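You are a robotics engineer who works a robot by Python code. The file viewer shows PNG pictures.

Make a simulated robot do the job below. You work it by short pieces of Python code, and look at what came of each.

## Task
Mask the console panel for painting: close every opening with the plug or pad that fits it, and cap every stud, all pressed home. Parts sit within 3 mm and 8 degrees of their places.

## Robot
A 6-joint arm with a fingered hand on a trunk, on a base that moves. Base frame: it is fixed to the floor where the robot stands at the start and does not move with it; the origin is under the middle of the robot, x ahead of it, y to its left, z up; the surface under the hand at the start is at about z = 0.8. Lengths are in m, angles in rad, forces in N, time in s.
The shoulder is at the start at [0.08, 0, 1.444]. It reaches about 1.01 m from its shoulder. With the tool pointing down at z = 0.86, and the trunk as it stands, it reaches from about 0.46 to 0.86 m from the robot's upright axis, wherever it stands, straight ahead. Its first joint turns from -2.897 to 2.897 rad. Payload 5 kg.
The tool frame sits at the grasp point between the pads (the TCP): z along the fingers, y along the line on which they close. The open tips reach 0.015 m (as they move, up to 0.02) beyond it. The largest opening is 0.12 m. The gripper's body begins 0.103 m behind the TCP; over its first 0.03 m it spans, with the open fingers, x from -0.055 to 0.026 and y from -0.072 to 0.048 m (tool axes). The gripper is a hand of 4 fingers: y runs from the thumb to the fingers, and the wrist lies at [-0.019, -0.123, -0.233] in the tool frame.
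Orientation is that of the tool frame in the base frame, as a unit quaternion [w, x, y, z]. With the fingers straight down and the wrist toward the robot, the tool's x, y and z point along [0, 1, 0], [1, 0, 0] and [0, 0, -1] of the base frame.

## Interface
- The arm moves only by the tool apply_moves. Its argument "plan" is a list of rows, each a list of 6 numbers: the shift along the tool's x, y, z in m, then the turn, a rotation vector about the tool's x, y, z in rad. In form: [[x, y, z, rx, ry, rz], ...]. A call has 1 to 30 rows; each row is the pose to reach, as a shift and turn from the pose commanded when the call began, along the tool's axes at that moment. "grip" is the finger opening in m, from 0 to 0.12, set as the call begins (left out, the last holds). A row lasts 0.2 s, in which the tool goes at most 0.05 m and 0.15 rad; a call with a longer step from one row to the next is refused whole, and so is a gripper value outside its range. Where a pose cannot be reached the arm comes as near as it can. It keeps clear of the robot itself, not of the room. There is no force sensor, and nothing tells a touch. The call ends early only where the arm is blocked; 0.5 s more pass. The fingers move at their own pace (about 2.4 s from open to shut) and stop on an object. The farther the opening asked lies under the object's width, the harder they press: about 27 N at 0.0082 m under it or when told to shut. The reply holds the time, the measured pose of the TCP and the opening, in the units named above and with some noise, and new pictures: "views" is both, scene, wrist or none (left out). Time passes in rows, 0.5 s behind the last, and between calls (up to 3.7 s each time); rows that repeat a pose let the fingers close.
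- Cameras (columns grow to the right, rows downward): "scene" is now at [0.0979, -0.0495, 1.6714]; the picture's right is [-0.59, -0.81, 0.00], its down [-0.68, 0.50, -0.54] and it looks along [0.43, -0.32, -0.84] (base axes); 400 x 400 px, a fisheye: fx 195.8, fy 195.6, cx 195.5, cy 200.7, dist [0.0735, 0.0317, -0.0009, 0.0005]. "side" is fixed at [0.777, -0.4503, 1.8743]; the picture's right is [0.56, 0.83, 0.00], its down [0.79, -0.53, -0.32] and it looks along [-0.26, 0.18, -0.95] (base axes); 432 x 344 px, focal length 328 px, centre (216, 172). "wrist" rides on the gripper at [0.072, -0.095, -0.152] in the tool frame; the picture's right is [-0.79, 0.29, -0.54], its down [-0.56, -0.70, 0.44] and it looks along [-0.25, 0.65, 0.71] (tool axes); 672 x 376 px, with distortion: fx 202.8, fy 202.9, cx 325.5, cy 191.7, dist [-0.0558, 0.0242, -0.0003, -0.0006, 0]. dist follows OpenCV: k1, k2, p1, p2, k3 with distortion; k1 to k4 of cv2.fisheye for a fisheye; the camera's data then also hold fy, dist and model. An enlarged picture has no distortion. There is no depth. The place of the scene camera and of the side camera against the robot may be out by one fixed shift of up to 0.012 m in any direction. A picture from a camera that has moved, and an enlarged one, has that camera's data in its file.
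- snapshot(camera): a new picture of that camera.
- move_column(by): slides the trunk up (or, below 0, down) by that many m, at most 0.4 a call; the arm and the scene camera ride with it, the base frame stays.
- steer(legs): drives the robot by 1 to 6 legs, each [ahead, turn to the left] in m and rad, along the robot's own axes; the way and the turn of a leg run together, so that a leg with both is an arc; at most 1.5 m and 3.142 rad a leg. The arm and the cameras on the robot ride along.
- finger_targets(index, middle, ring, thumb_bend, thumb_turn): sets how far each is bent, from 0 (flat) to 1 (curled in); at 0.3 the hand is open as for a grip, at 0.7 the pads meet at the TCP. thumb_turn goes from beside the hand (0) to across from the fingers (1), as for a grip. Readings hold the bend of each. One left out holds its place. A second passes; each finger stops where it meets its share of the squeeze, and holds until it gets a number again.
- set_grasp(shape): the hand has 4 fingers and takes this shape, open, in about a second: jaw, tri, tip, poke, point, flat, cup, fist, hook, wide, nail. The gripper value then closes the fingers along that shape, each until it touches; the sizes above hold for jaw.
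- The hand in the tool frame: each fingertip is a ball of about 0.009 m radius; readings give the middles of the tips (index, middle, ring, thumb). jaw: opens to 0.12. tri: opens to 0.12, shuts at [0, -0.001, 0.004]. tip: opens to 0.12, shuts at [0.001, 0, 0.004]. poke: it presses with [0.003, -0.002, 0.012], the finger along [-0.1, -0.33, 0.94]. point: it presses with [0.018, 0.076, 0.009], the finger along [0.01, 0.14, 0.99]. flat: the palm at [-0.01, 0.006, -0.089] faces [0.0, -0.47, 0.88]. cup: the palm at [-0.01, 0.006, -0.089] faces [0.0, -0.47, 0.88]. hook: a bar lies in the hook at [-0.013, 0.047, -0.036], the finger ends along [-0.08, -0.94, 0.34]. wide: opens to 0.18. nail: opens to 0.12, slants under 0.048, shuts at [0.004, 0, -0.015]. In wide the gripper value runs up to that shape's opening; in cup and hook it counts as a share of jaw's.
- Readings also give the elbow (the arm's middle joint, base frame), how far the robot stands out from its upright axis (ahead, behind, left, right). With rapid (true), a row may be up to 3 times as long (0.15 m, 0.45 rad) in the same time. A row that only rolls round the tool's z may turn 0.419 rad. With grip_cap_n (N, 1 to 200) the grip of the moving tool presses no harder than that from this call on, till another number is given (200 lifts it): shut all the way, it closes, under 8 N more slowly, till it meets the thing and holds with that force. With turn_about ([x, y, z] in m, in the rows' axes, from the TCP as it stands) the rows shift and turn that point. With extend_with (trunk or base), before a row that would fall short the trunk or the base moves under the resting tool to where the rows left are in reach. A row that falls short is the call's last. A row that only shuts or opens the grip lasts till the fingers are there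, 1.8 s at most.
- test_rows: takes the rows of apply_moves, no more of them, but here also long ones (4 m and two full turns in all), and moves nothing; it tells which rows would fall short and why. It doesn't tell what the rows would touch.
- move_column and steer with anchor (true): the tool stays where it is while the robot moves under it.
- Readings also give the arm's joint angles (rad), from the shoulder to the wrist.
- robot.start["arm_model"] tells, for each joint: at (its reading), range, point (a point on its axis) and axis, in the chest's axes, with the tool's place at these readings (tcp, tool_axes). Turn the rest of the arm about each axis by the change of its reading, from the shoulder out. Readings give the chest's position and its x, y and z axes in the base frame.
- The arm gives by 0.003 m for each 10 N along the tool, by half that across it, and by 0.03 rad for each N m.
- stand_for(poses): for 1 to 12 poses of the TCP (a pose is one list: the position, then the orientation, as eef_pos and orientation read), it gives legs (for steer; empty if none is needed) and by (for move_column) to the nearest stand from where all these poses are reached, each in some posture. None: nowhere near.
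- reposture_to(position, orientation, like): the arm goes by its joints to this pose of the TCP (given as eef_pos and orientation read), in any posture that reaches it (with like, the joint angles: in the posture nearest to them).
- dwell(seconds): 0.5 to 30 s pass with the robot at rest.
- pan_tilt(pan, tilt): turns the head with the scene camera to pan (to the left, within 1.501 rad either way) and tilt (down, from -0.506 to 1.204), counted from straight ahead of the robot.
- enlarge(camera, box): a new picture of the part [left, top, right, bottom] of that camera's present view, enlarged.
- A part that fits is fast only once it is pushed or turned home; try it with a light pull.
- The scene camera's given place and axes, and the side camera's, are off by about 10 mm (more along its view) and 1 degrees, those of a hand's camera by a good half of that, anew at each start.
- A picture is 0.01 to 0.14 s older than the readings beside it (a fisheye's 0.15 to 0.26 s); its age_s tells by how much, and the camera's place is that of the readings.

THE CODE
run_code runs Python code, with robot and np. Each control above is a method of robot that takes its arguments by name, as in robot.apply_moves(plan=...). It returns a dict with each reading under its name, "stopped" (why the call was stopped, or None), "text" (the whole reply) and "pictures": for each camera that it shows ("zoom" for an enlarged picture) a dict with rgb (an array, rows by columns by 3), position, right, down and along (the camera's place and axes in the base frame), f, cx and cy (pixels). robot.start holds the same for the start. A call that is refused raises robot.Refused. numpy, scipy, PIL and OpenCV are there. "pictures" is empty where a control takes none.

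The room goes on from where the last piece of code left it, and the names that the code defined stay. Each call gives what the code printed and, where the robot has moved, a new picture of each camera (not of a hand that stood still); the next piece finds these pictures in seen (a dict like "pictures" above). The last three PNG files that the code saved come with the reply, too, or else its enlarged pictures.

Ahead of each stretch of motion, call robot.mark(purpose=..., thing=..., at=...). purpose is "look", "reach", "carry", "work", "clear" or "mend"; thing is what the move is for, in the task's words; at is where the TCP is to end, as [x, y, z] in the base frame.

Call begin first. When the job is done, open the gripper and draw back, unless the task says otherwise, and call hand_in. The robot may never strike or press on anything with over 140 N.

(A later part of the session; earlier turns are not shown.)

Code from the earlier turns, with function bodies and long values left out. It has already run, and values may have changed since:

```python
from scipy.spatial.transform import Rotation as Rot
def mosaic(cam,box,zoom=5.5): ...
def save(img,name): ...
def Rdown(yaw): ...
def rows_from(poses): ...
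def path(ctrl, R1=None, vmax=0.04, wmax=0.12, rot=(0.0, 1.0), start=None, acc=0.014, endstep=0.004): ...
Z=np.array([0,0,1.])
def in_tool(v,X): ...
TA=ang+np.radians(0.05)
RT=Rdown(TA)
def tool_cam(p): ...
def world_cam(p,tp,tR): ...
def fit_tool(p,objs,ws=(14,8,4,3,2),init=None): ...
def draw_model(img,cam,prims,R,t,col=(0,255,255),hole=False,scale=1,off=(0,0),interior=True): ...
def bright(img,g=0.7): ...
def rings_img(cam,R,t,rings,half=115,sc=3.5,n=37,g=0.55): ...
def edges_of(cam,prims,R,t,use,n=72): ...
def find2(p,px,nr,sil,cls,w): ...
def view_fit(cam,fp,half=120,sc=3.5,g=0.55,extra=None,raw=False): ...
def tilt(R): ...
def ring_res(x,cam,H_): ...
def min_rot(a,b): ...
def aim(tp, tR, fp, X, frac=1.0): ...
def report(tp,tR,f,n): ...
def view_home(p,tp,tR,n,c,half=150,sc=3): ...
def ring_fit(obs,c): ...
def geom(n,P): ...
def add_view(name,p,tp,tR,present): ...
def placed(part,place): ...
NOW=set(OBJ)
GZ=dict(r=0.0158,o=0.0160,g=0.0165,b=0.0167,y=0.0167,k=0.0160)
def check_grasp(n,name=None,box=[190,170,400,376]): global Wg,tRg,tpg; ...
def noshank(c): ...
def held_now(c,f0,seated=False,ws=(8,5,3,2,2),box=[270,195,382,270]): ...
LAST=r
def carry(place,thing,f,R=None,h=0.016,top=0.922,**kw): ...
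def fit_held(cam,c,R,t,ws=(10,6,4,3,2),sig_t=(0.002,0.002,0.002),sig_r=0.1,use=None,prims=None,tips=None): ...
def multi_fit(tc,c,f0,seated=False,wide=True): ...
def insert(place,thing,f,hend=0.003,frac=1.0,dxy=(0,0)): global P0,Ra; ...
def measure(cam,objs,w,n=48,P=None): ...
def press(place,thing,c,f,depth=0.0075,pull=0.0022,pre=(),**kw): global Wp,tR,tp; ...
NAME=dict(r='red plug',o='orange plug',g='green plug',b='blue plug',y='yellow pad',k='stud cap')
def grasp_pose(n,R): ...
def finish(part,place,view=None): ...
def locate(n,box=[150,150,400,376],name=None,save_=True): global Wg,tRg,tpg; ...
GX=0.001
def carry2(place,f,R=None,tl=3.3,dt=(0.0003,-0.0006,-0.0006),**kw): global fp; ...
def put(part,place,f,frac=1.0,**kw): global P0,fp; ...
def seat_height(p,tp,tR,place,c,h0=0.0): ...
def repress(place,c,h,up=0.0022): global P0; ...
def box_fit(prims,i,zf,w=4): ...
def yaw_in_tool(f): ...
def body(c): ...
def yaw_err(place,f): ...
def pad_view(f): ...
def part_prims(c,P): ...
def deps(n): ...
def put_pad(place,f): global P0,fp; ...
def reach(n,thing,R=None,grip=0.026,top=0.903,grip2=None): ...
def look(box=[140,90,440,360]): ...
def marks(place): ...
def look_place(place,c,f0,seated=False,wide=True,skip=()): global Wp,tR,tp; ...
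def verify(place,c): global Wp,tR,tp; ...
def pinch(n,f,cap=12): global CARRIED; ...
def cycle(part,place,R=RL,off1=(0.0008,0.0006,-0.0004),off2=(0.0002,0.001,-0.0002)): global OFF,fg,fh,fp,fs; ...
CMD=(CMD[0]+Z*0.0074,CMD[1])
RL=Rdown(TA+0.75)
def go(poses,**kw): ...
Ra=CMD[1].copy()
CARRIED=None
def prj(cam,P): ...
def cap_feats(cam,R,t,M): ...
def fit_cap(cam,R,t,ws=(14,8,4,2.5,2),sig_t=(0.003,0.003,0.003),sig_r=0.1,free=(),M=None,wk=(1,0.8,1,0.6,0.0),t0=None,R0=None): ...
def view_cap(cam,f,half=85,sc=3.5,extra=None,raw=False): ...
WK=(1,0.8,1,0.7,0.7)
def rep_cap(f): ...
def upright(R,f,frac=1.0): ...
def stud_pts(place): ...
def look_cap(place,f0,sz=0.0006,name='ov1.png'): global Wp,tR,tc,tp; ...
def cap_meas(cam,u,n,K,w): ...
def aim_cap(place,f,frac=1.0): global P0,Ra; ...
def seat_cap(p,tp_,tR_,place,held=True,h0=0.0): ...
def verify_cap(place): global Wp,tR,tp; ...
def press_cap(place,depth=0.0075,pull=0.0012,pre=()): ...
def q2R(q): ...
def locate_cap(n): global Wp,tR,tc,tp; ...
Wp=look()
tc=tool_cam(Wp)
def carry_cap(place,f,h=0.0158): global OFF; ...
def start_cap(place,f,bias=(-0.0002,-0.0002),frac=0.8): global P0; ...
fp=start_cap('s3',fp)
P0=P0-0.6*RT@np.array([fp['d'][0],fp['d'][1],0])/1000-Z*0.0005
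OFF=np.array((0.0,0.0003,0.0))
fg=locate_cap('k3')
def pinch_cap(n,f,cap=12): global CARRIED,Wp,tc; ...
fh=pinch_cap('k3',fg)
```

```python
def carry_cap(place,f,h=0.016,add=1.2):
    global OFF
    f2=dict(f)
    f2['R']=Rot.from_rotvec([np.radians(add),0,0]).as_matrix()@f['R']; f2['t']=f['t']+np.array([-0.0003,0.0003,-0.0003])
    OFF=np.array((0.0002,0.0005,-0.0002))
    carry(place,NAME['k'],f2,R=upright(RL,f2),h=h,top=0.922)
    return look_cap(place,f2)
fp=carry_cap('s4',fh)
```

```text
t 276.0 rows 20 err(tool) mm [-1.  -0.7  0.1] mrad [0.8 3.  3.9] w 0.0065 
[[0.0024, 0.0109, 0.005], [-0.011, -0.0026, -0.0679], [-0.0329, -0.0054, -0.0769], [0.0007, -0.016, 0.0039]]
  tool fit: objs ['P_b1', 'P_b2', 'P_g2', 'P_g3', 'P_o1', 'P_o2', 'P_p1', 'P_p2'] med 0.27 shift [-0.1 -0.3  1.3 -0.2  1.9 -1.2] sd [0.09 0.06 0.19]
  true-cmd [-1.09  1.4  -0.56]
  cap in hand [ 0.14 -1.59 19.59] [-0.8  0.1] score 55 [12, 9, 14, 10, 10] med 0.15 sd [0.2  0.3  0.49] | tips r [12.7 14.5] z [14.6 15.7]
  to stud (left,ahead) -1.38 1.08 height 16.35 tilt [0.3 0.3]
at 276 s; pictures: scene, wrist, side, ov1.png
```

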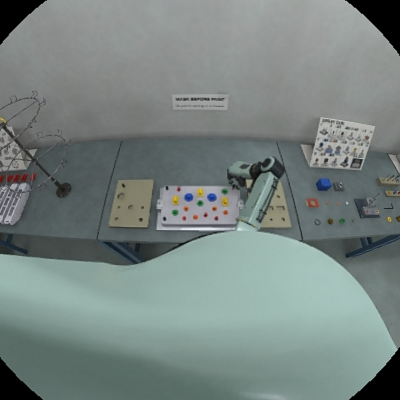

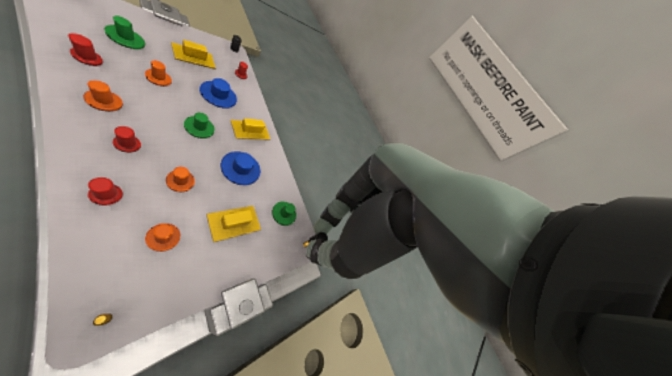

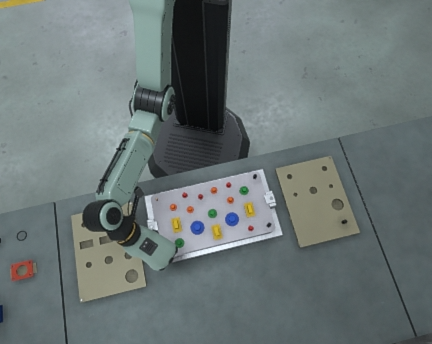

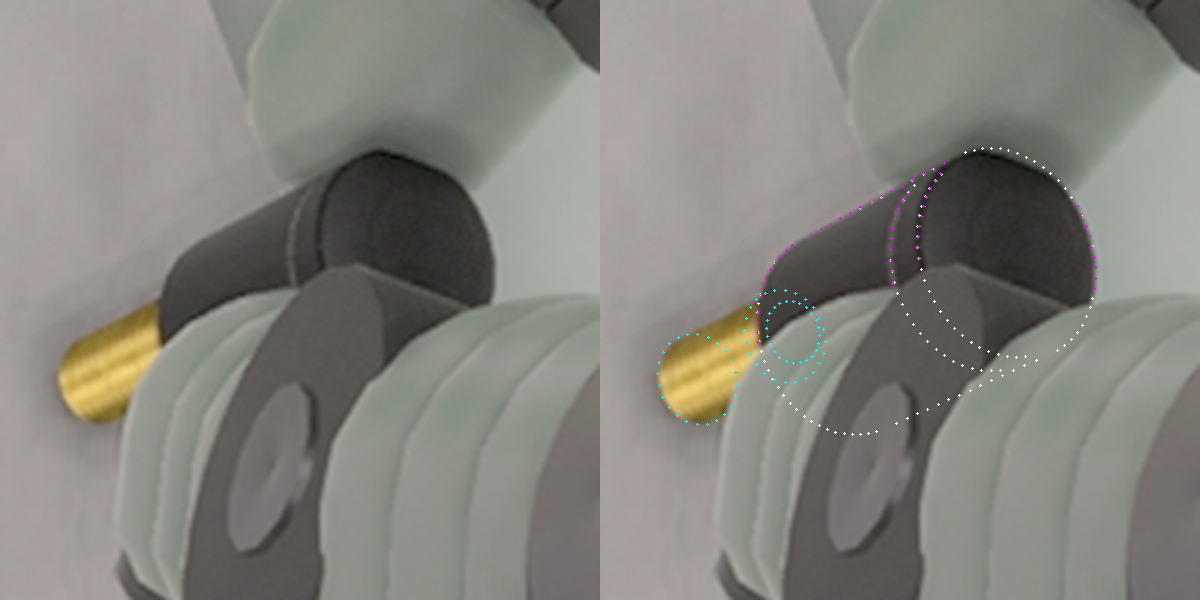

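```python
fp=start_cap('s4',fp,bias=(-0.0003,0.0),frac=0.0)
```

```text
move by [ 1.38 -1.08 16.35]
t 277.0 rows 4 err(tool) mm [-1.3 -0.8 -1.3] mrad [1.3 0.2 2.7] w 0.0065 
  tool fit: objs ['P_b1', 'P_b2', 'P_g2', 'P_g3', 'P_o1', 'P_o2', 'P_p1', 'P_p2'] med 0.28 shift [-0.5  0.2  0.4 -0.1  3.5 -1.5] sd [0.08 0.06 0.18]
  true-cmd [-0.68  1.79 -0.46]
  cap in hand [ 0.12 -1.57 19.61] [-0.8  0.1] score 56 [13, 9, 14, 10, 10] med 0.13 sd [0.19 0.29 0.49] | tips r [12.7 14.5] z [14.6 15.7]
  to stud (left,ahead) 0.10 0.44 height 8.38 tilt [0.3 0.2]
at 277 s; pictures: scene, wrist, side, ov1.png
```

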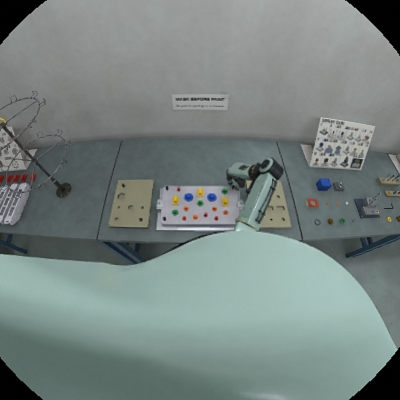

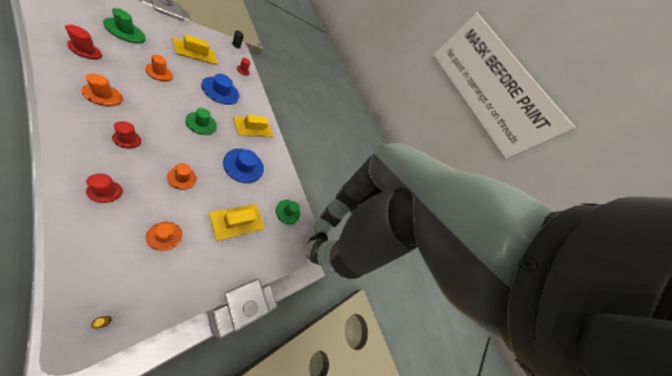

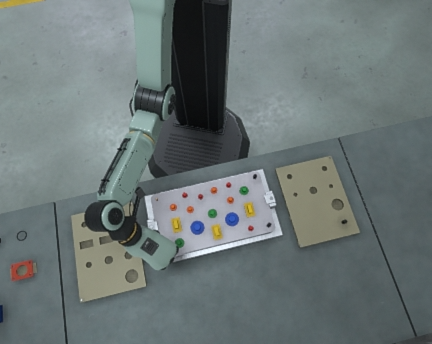

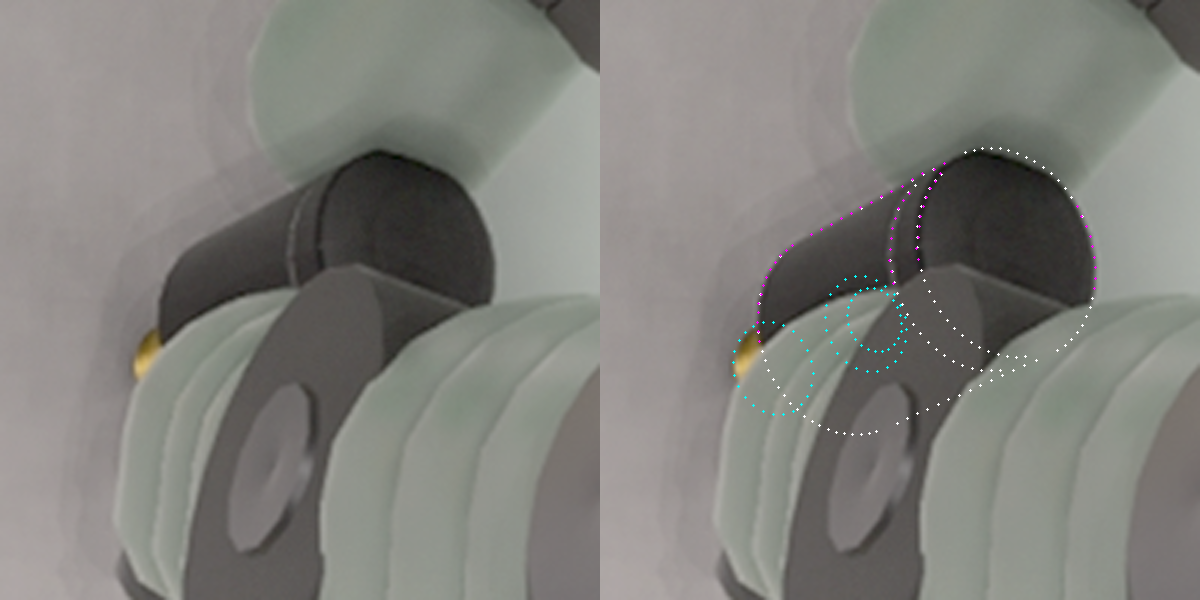

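```python
P0=P0-0.6*RT@np.array([fp['d'][0],fp['d'][1],0])/1000-Z*0.0003
fs=press_cap('s4',pre=(0.0055,0.0025),depth=0.0075,pull=0.0017)
```

```text
t 279.0 rows 8 err(tool) mm [-0.4  0.2  3.2] mrad [0.8 3.  5.5] w 0.0067 
[[0.0026, 0.0096, 0.0048], [-0.0119, -0.0028, -0.069], [-0.0329, -0.0057, -0.0776], [0.0004, -0.0145, 0.0036]]
  tool fit: objs ['P_b1', 'P_g2', 'P_g3', 'P_o1', 'P_o2', 'P_p1', 'P_p2'] med 0.30 shift [ 0.3 -0.6 -1.  -0.6  2.   0. ] sd [0.07 0.05 0.17]
  true-cmd [-0.01  0.91  2.29]
  SEAT s4 height 0.28 mm tilt [0.3 0.3] off [-0.04  0.01] score 54 [11, 10, 14, 9, 10] med 0.10
  seated in tool [-0.95 -1.57 17.88]
at 279 s; pictures: scene, wrist, side, ov1.png
```

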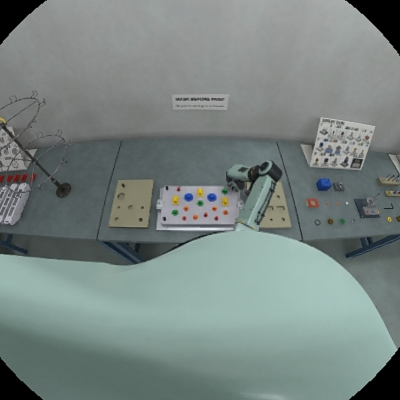

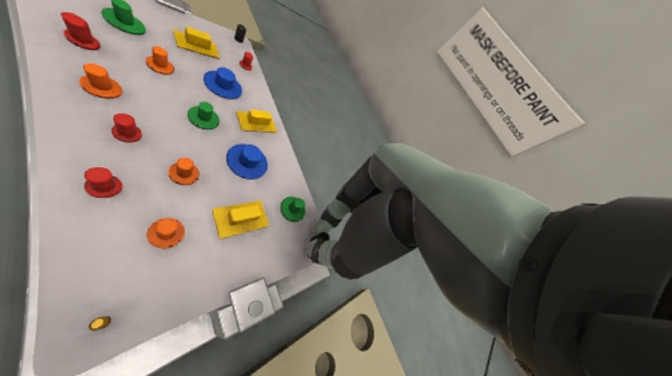

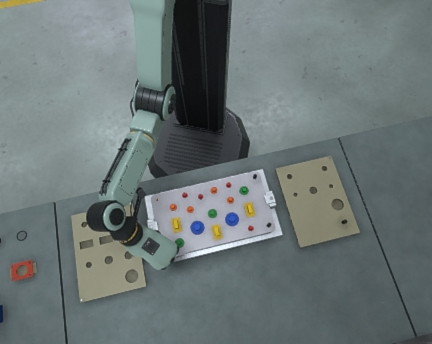

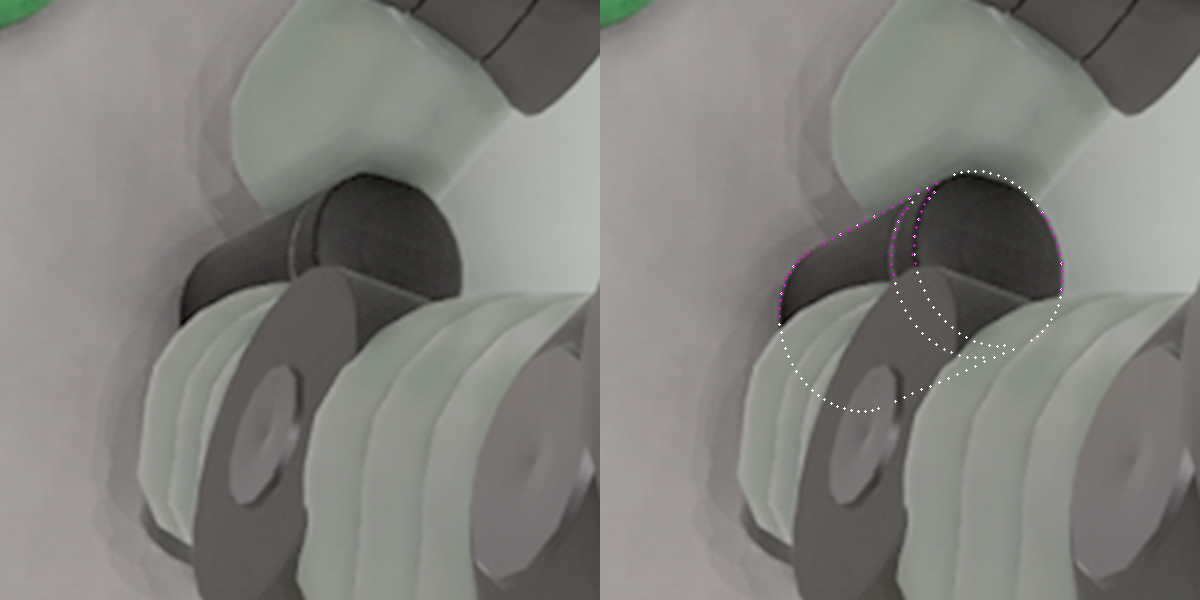

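```python
finish('k3','s4')
W2=mosaic('wrist',[45,0,345,290],zoom=6); print(W2['rgb'].shape)
tp2,tR2=fit_tool(W2,[n for n in NOW if n.startswith('P_') and n!='P_s4'])
cam=world_cam(W2,tp2,tR2); ims=[]
for pl in ['r1','r2','r3','r4','o1','o2','o3','o4','g1','g2','g3','b1','b2','p1','p2','p3']:
    c='y' if pl[0]=='p' else pl[0]
    try:
        f_=seat_height(W2,tp2,tR2,pl,c)
    except Exception as e: print(pl,e)
from PIL import Image
im=W2['rgb']; Image.fromarray(im).resize((1400,int(1400*im.shape[0]/im.shape[1])),Image.LANCZOS).save('all.png')
```

```text
(1716, 1774, 3)
  tool fit: objs ['P_b1', 'P_b2', 'P_g1', 'P_g2', 'P_g3', 'P_o1', 'P_o2', 'P_o3', 'P_o4', 'P_p1', 'P_p2', 'P_p3', 'P_r1', 'P_r2', 'P_r3', 'P_r4'] med 0.35 shift [ 0.2 -0.5 -0.9 -1.5  1.3 -0.4] sd [0.05 0.04 0.11]
  SEAT r1 height 0.20 mm tilt [ 1.5 -0.4] score 140 med 0.30
  SEAT r2 height -0.18 mm tilt [0.4 0. ] score 156 med 0.25
  SEAT r3 height 0.03 mm tilt [-1.   0.1] score 152 med 0.24
  SEAT r4 height 0.04 mm tilt [ 0.3 -1.3] score 160 med 0.36
  SEAT o1 height -0.06 mm tilt [0.1 0.3] score 148 med 0.24
  SEAT o2 height -0.05 mm tilt [ 0.2 -0.4] score 168 med 0.22
  SEAT o3 height 0.25 mm tilt [-0.1 -1.7] score 184 med 0.20
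  SEAT o4 height -0.04 mm tilt [ 0.6 -0.2] score 169 med 0.33
  SEAT g1 height 0.34 mm tilt [ 1.4 -0.7] score 131 med 0.54
  SEAT g2 height -0.11 mm tilt [0.3 0.1] score 181 med 0.23
  SEAT g3 height -0.09 mm tilt [0.4 0.1] score 158 med 0.26
  SEAT b1 height -0.01 mm tilt [0.2 0.4] score 156 med 0.30
  SEAT b2 height -0.01 mm tilt [0.1 0. ] score 164 med 0.34
  SEAT p1 height 0.17 mm tilt [-0.   0.8] score 83 med 0.61
  SEAT p2 height 0.08 mm tilt [0.1 0.2] score 60 med 0.91
  SEAT p3 height 0.43 mm tilt [-0.2  1.7] score 69 med 0.47
at 279 s; pictures: all.png
```

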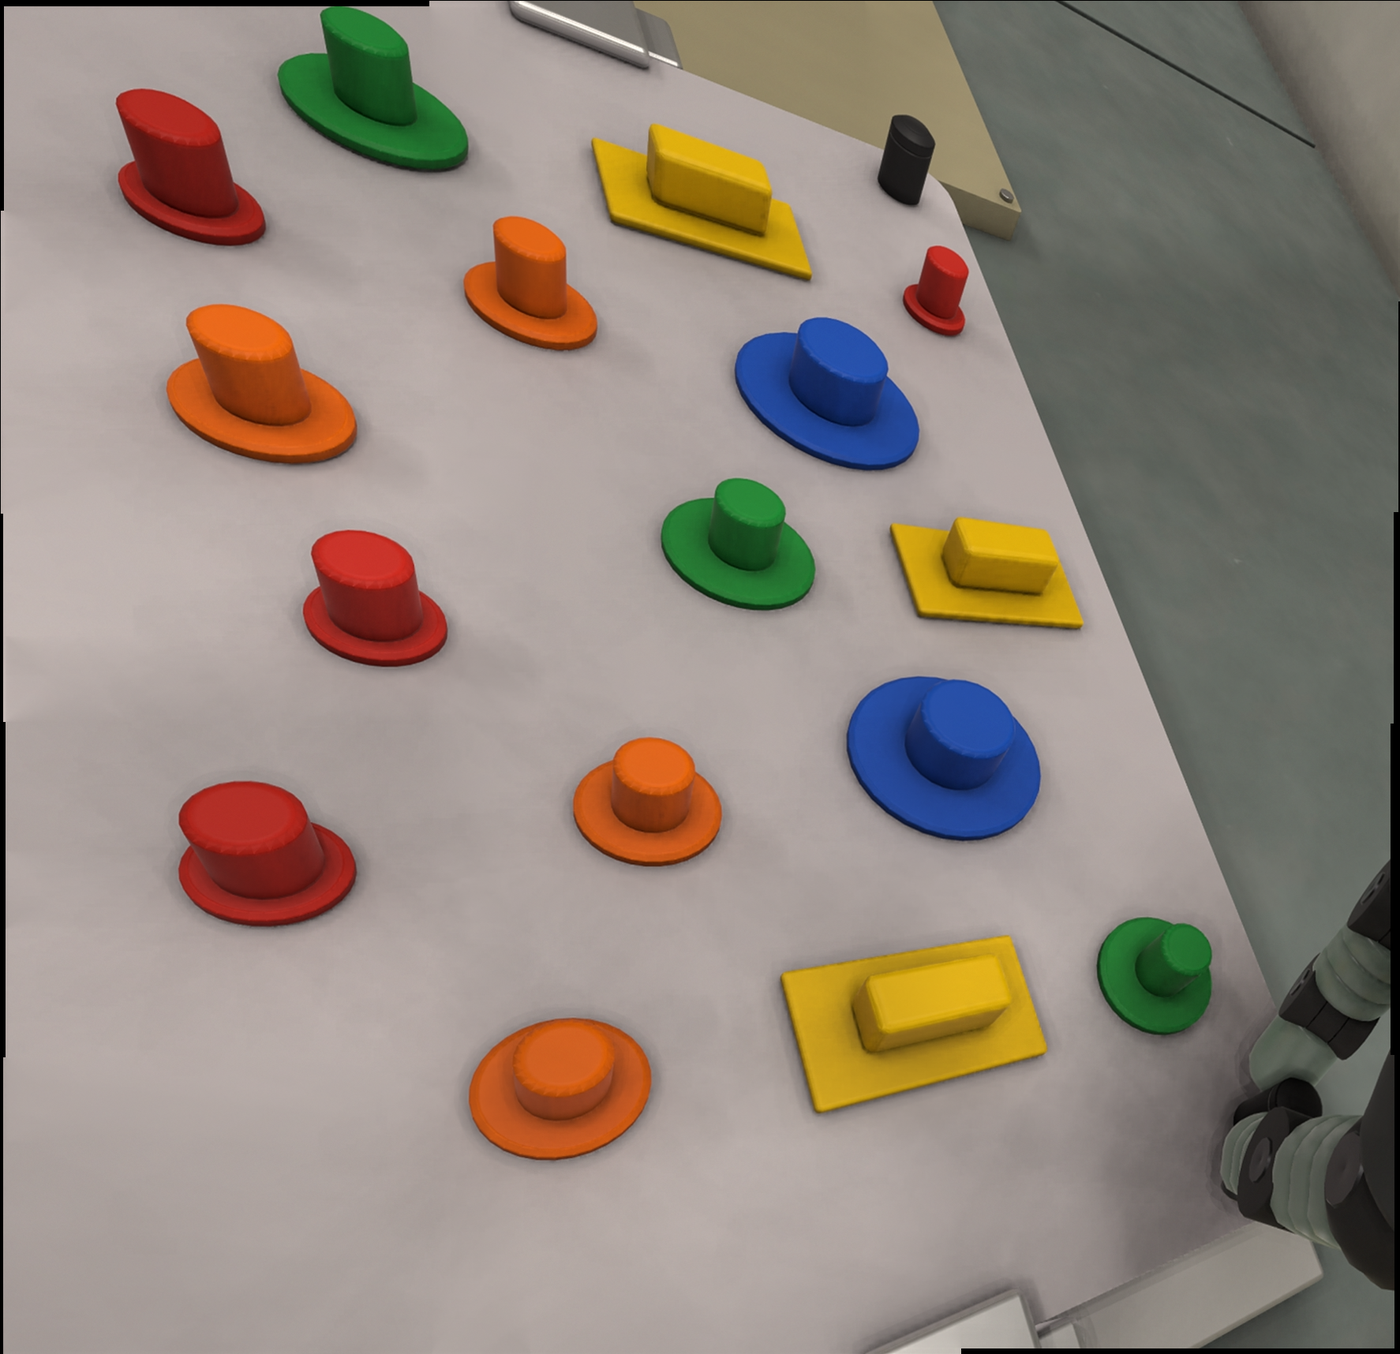

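```python
OFF=np.array((0.0003,0.0003,0.0))
reach('k4',NAME['k'],R=RL); fg=locate_cap('k4')
fh=pinch_cap('k4',fg)
```

```text
t 280.6 rows 1 err(tool) mm [0.1 0.2 0.3] mrad [1.3 0.2 3.9] w 0.0269 
t 285.0 rows 20 err(tool) mm [-0.3  0.3 -0.8] mrad [ 2.2 -3.9 -4.5] w 0.0269 
[[0.0008, 0.0224, 0.0055], [-0.0112, -0.0041, -0.0558], [-0.0324, -0.0082, -0.0657], [-0.0002, -0.0237, 0.0027]]
  by map [ 1.43  0.15 20.88]
  cap in hand [ 1.6  -0.62 20.67] [-0.2 -0.1] score 127 [24, 31, 26, 21, 25] med 0.14 sd [0.13 0.18 0.31] | tips r [23.1 23.1] z [15.1 18. ]
  grasp error [ 0.6  -0.62  0.37]
t 286.5 rows 1 err(tool) mm [-0.4  0.1 -0.7] mrad [ 2.2 -3.9 -4.5] w 0.0065 
[[0.0024, 0.0105, 0.0052], [-0.0111, -0.0035, -0.0615], [-0.0327, -0.0083, -0.0714], [-0.0011, -0.0152, 0.0035]]
  cap in hand [ 2.22 -0.58 20.16] [-1.9 -1.2] score 66 [18, 10, 14, 11, 13] med 0.19 sd [0.19 0.29 0.51] | tips r [11.4 14.5] z [14.7 17.1]
at 287 s; pictures: scene, wrist, side, ov0.png, ov1.png
```

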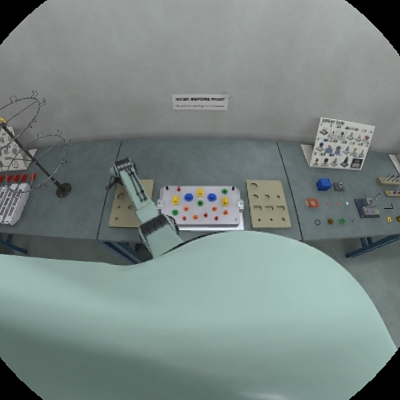

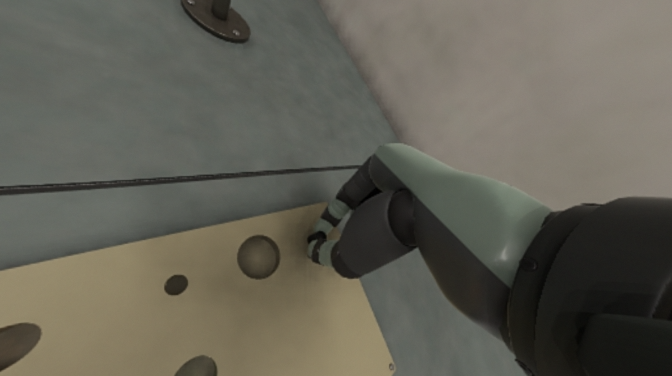

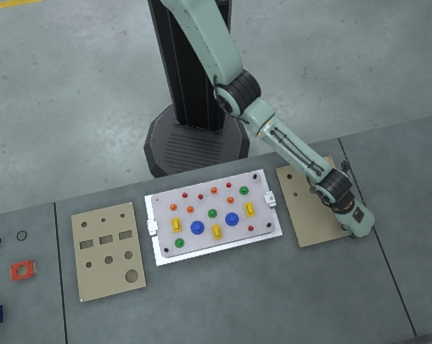

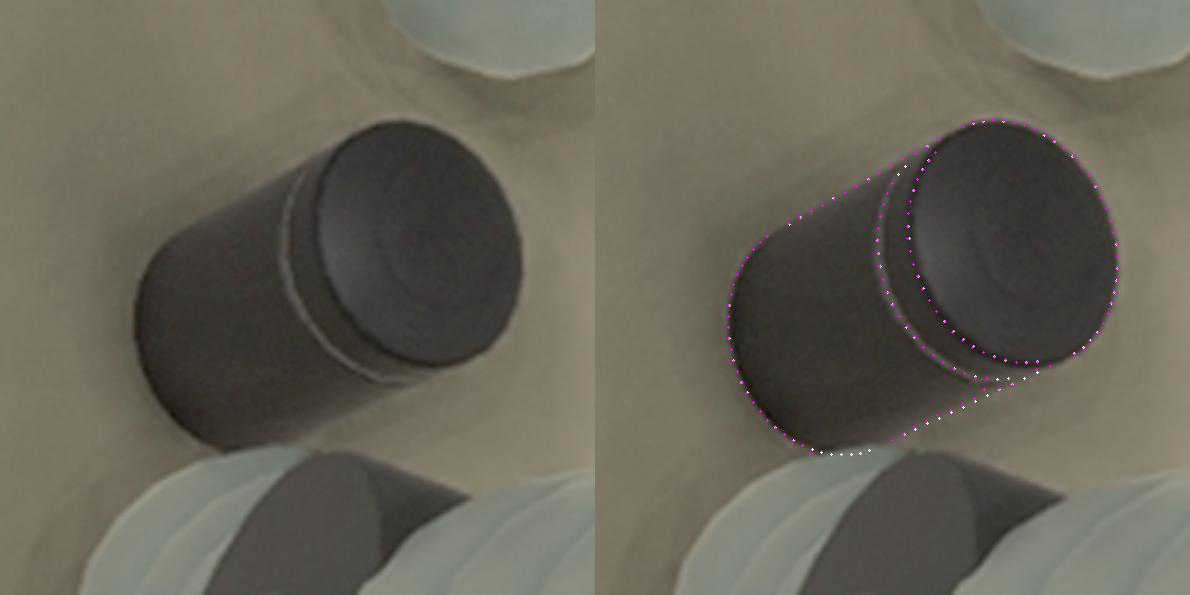

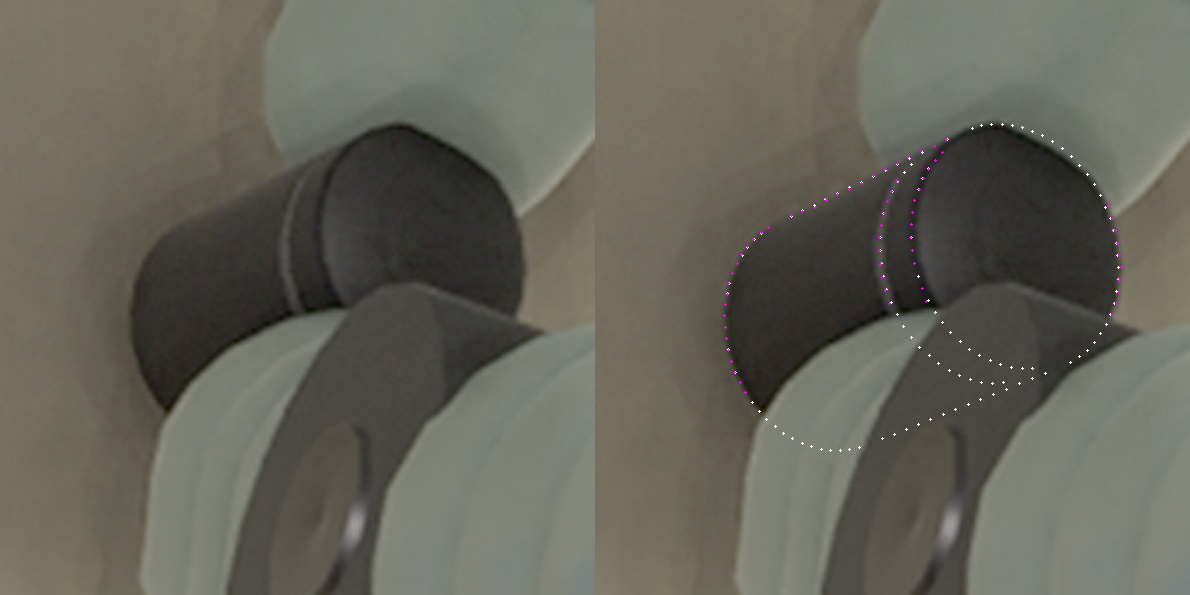

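```python
fp=carry_cap('s1',fh,h=0.0162)
```

```text
t 291.2 rows 22 err(tool) mm [-0.4  0.6  0.4] mrad [-1.3  1.9 -4.4] w 0.0064 
[[0.0031, 0.0103, 0.0056], [-0.0117, -0.003, -0.07], [-0.0332, -0.0043, -0.0783], [0.0005, -0.0153, 0.0031]]
  tool fit: objs ['P_b1', 'P_b2', 'P_g2', 'P_o1', 'P_o2', 'P_o3', 'P_o4', 'P_p2', 'P_r1', 'P_r2', 'P_r3', 'P_r4'] med 0.29 shift [-1.2 -0.   0.2  0.5  2.  -0.7] sd [0.17 0.08 0.22]
  true-cmd [-0.17  0.9   0.35]
  cap in hand [ 2.84 -1.   19.61] [-1.7 -0.4] score 67 [18, 12, 13, 11, 13] med 0.10 sd [0.17 0.26 0.45] | tips r [11.4 14.3] z [13.9 16.7]
  to stud (left,ahead) -0.47 -0.48 height 15.87 tilt [-0.1 -0.4]
at 291 s; pictures: scene, wrist, side, ov1.png
```

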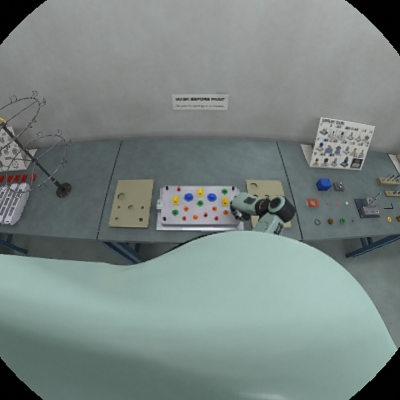

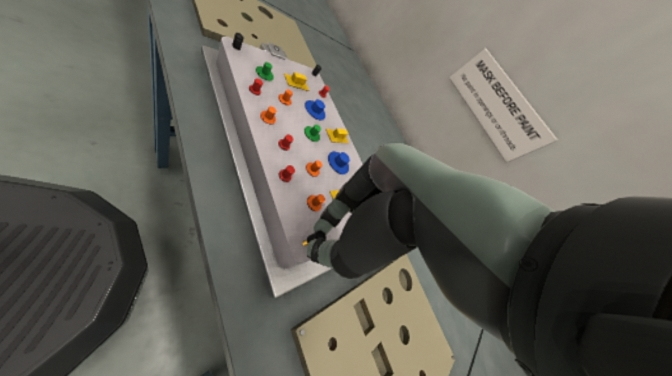

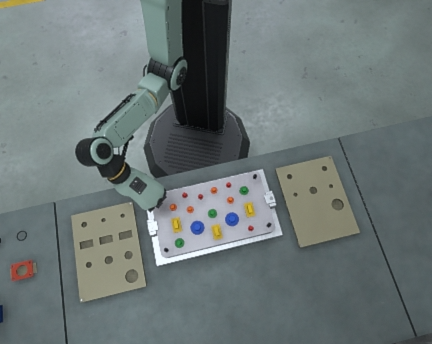

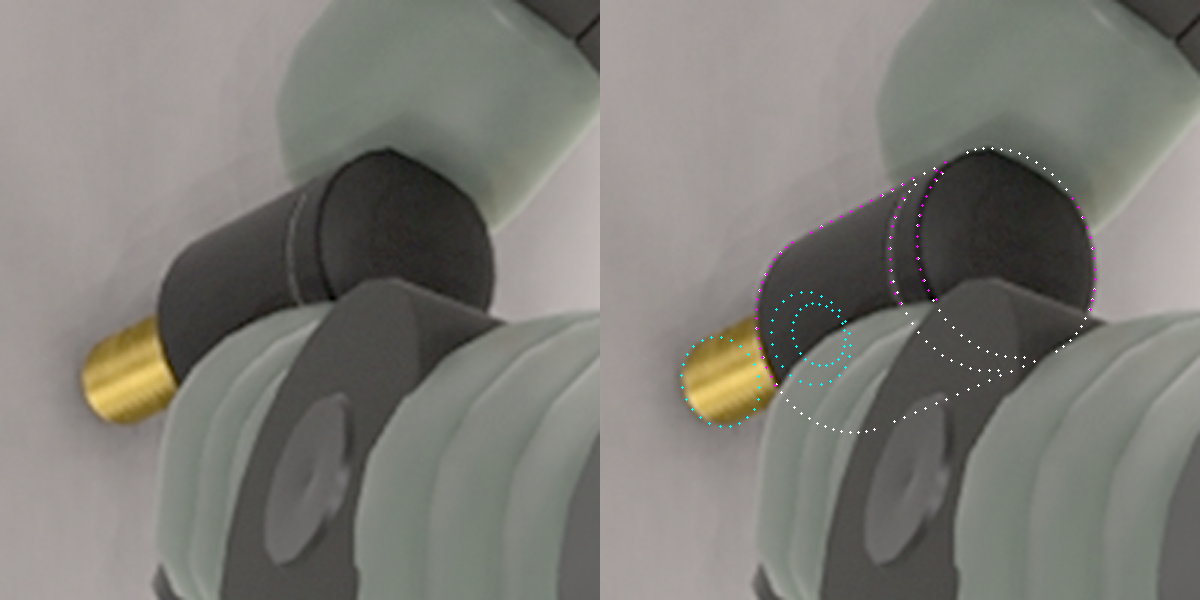

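```python
fp=start_cap('s1',fp,bias=(-0.0003,-0.0002),frac=0.0)
```

```text
move by [ 0.47  0.48 15.87]
t 292.5 rows 4 err(tool) mm [1.  0.2 0.6] mrad [ 0.3  0.8 -4.5] w 0.0064 
  tool fit: objs ['P_b1', 'P_b2', 'P_g2', 'P_o1', 'P_o2', 'P_o3', 'P_o4', 'P_p2', 'P_r1', 'P_r2', 'P_r4'] med 0.31 shift [-0.3 -0.5 -0.5 -0.9  0.1 -1.1] sd [0.18 0.08 0.22]
  true-cmd [ 0.49  0.69 -0.27]
  cap in hand [ 2.04 -0.74 19.33] [ 1.9 -1.6] score 64 [16, 12, 13, 10, 13] med 0.09 sd [0.17 0.26 0.45] | tips r [11.4 14.3] z [13.4 16.6]
  to stud (left,ahead) -0.09 0.32 height 9.42 tilt [ 1.8 -3.8]
at 292 s; pictures: scene, wrist, side, ov1.png
```

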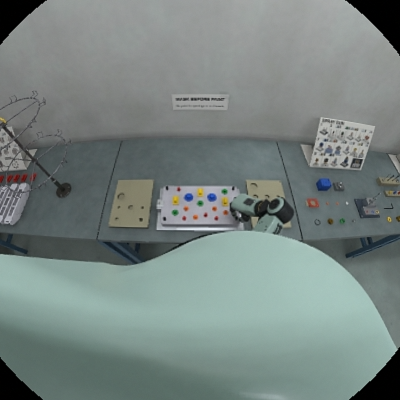

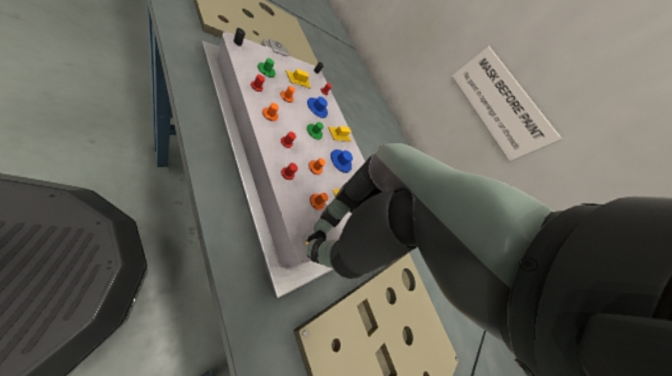

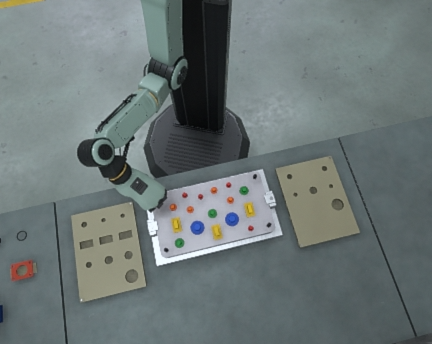

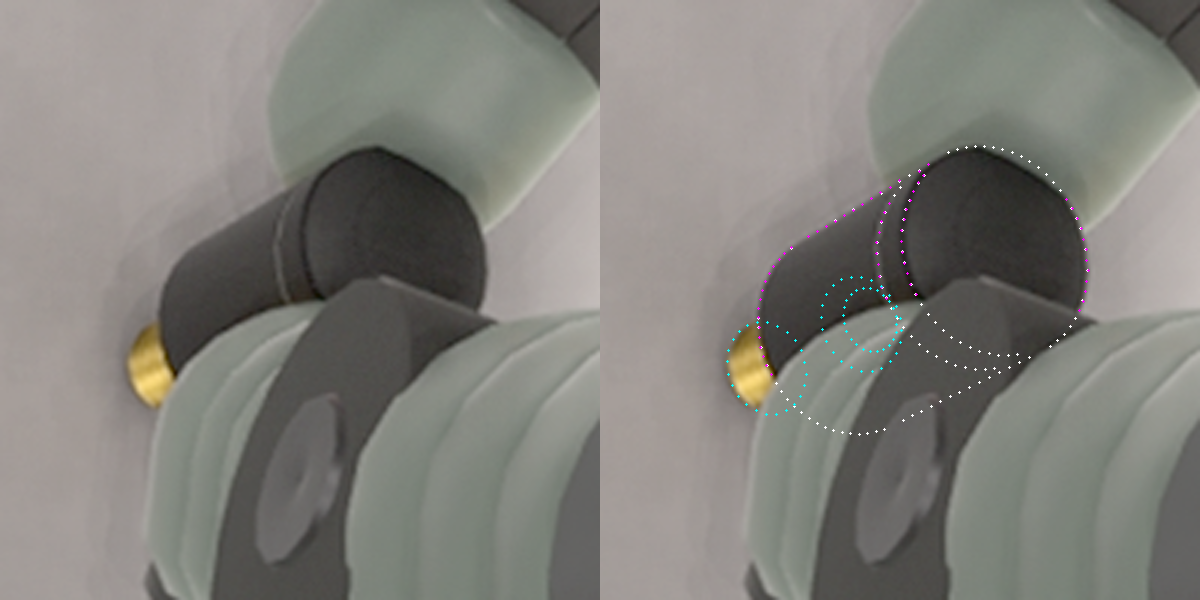

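```python
P0=P0+RT@np.array([-0.0004,0.0005,0])-Z*0.0005
fs=press_cap('s1',pre=(0.0075,0.005,0.0025),depth=0.0075,pull=0.0017)
```

```text
t 294.5 rows 9 err(tool) mm [-0.7  1.7  3.2] mrad [ 0.3  0.8 -4.5] w 0.0039 
[[0.0029, 0.0112, 0.0061], [-0.0117, -0.003, -0.07], [-0.0332, -0.0043, -0.0783], [0.0003, -0.0148, 0.0031]]
  tool fit: objs ['P_b1', 'P_b2', 'P_g2', 'P_o1', 'P_o2', 'P_o3', 'P_o4', 'P_p2', 'P_r1', 'P_r2'] med 0.32 shift [-0.5 -0.1  0.5 -0.3  0.1  1. ] sd [0.19 0.08 0.22]
  true-cmd [0.26 1.32 2.18]
  SEAT s1 height 0.26 mm tilt [0.1 0.1] off [0.1  0.05] score 70 [18, 12, 14, 12, 14] med 0.12
  seated in tool [ 3.55 -1.21 18.7 ]
at 295 s; pictures: scene, wrist, side, ov1.png
```

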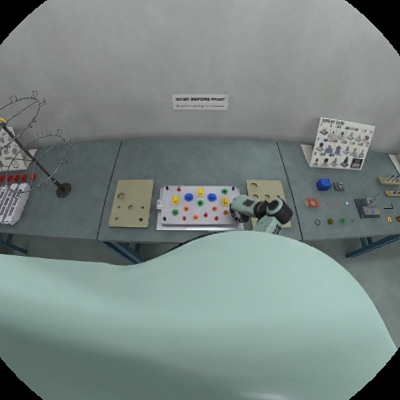

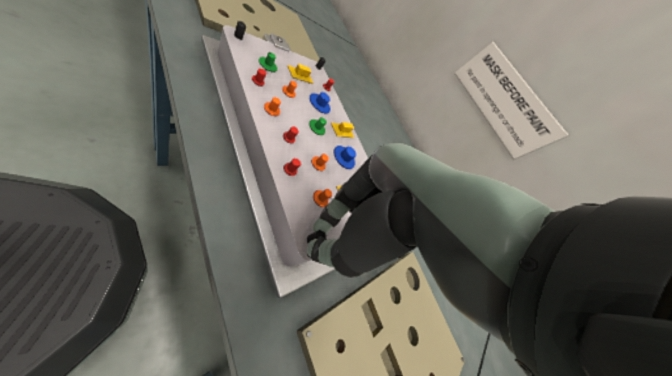

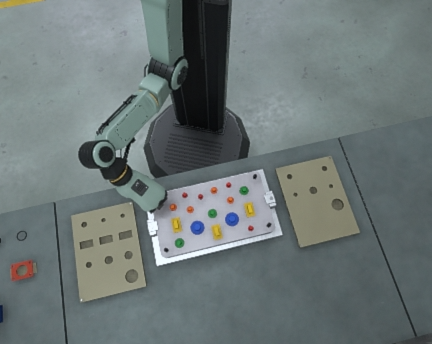

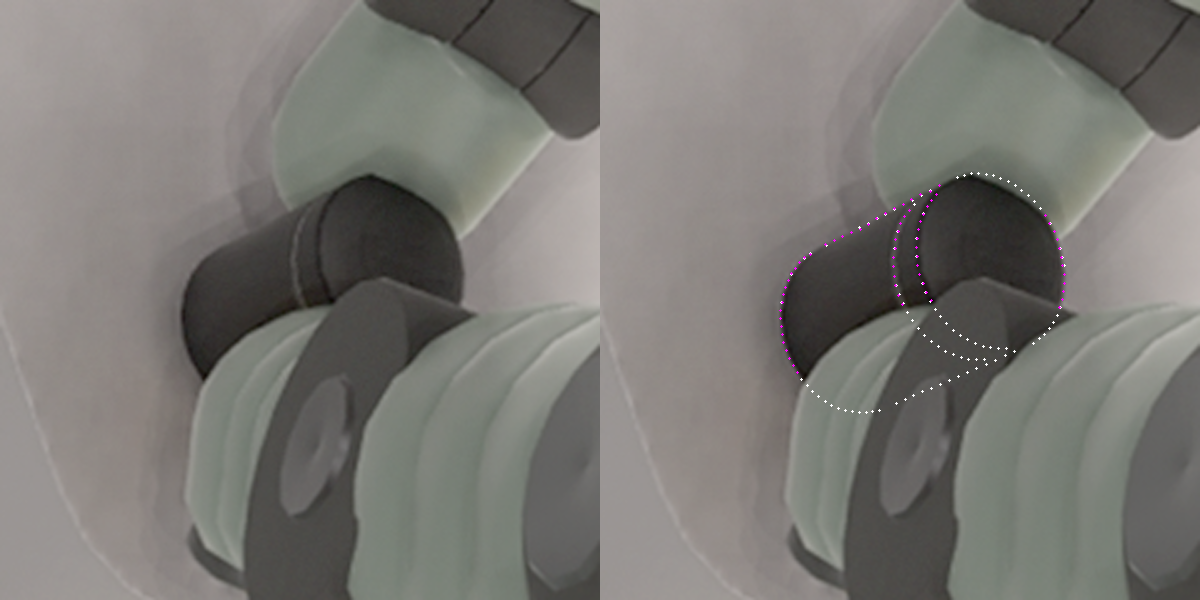

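```python
finish('k4','s1')
p=CMD[0].copy(); tgt=p+Z*0.13+RT@np.array([-0.03,0.0,0])
robot.mark(purpose='clear',thing='stud cap',at=list(map(float,tgt)))
ps=path([p+Z*0.02,p+Z*0.05,tgt],RL,rot=(0.3,1.0),acc=0.012,endstep=0.008)
print(robot.test_rows(plan=rows_from(ps))['text'][:200])
go([CMD],grip=0.028)
r=go(ps,grip=0.07); print(r['eef_pos'],r['gripper_width'])
```

```text
would fall short: row 6, 7 (row 6: joint 5 at its end (1 is at the shoulder); short by 0.012 m and 0.0 rad; the last pose is in reach with the trunk moved by 0.05 m; with extend_with the robot looks f
t 296.2 rows 1 err(tool) mm [-0.6  0.9 -1. ] mrad [ 0.3  0.8 -4.5] w 0.0288 
Traceback (most recent call last):
  File "code127", line 8, in <module>
    r=go(ps,grip=0.07); print(r['eef_pos'],r['gripper_width'])
  File "code85", line 9, in go
    assert t_.startswith('every row'),t_
           ~~~~~~~~~~~~~^^^^^^^^^^^^^
AssertionError: would fall short: row 6, 7 (row 6: joint 5 at its end (1 is at the shoulder); short by 0.012 m and 0.0 rad; the last pose is in reach with the trunk moved by 0.05 m; with extend_with the robot looks for a place from which the rows are in reach)
fingertips at the last pose, as now bent (base frame): [[0.485, -0.483, 0.999], [0.464, -0.504, 1.061], [0.468, -0.526, 1.069], [0.44, -0.502, 1.0]]
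at 296 s; pictures: scene, wrist, side
```

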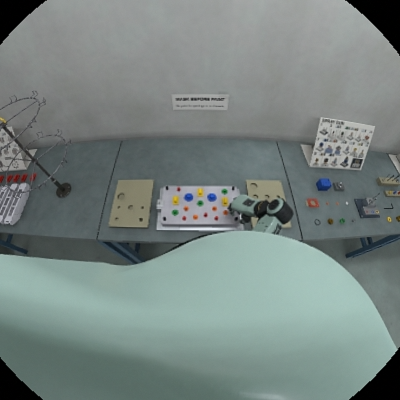

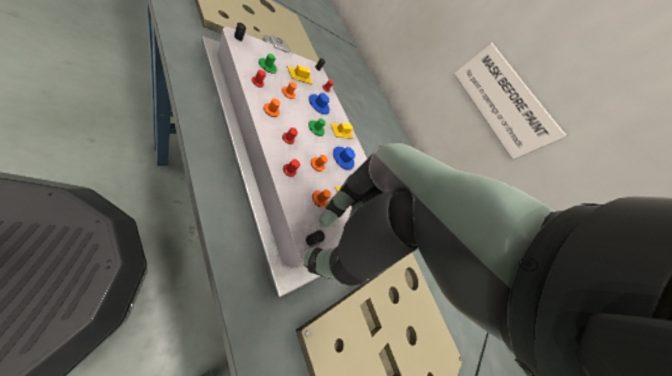

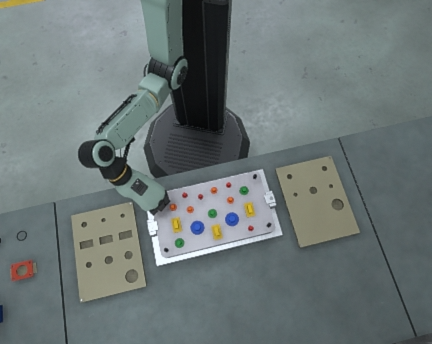

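```python
p=CMD[0].copy(); best=None
for left,ahead,up,yaw in [(-0.05,0.04,0.12,0.75),(-0.05,0.07,0.12,0.75),(-0.06,0.04,0.12,0.5),(-0.05,0.05,0.10,0.75),(0,0.05,0.1,0.75)]:
    tgt=p+Z*up+RT@np.array([left,ahead,0]); Rr=Rdown(TA+yaw)
    ps=path([p+Z*0.02,p+Z*0.05,tgt],Rr,rot=(0.3,1.0),acc=0.012,endstep=0.008)
    t_=robot.test_rows(plan=rows_from(ps))['text']; print(left,ahead,up,yaw,t_[:90])
    if t_.startswith('every row'): best=(tgt,ps); break
tgt,ps=best
robot.mark(purpose='clear',thing='stud cap',at=list(map(float,tgt)))
r=go(ps,grip=0.06); print(r['eef_pos'],r['gripper_width'])
```

```text
-0.05 0.04 0.12 0.75 every row is in reach
fingertips at the last pose, as now bent (base frame): [[0.516, -0.5
t 298.0 rows 7 err(tool) mm [-1.6  0.3 -1.3] mrad [ 0.5 -2.8 -1.7] w 0.0571 
[0.4942, -0.5263, 0.9944] 0.0571
at 298 s; pictures: scene, wrist, side
```

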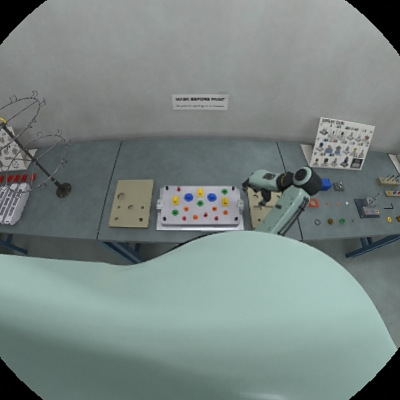

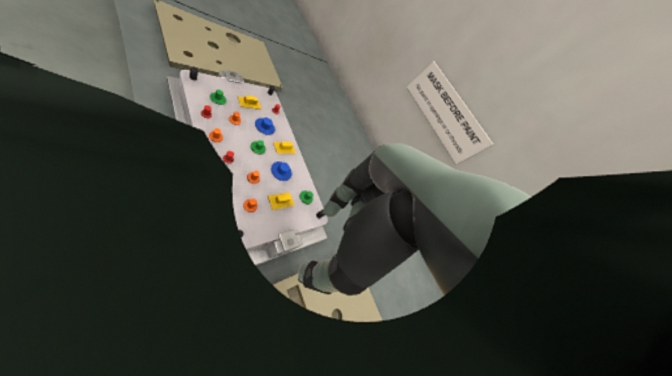

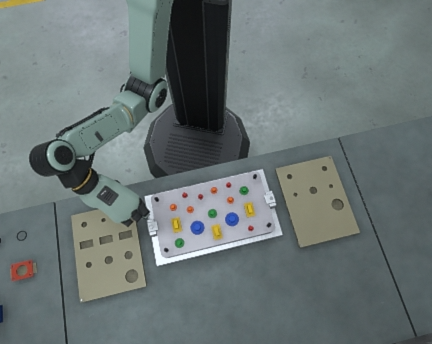

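```python
print(LAST['text'])
a=mosaic('side',[130,155,300,275],zoom=6)['rgb']; Image.fromarray(a).save('panel.png')
b=mosaic('side',[15,70,185,240],zoom=5)['rgb']; Image.fromarray(b).save('arm.png')
c_=mosaic('scene',[225,150,345,250],zoom=6)['rgb']; Image.fromarray(c_).save('arm2.png')
```

```text
clock: 298.0
eef_pos: [0.4942, -0.5263, 0.9944]
orientation: [0.001, 0.558, 0.83, -0.001]
gripper_width: 0.0571
shape: tip
bend: [0.49, 0.93, 0.95, 0.51, 1.0]
fingertips: [[0.0006, 0.039, 0.005], [-0.0113, -0.0039, -0.0557], [-0.0329, -0.0089, -0.0656], [0.0005, -0.0406, 0.0041]]
joint angles: [0.295, 0.291, 0.0, 1.89, 0.719, -1.997, -1.115]
elbow: [0.2499, -0.3199, 1.0646]
joints allow a turn about the tool's z of: [2.269, 0.0]
trunk travel left (down, up): [-0.723, 0.117]
robot x, y, heading: [0.1263, -0.1283, -0.796]
stands out: [0.61, 0.296, 0.338, 0.338]
chest position: [0.1237, -0.1283, 1.4432]
chest axes: [[0.696, -0.7181, -0.0004], [0.7181, 0.696, 0.0002], [0.0001, -0.0004, 1.0]]
head pan, tilt: [0.428, 1.101]
at 298 s; pictures: panel.png, arm.png, arm2.png
```

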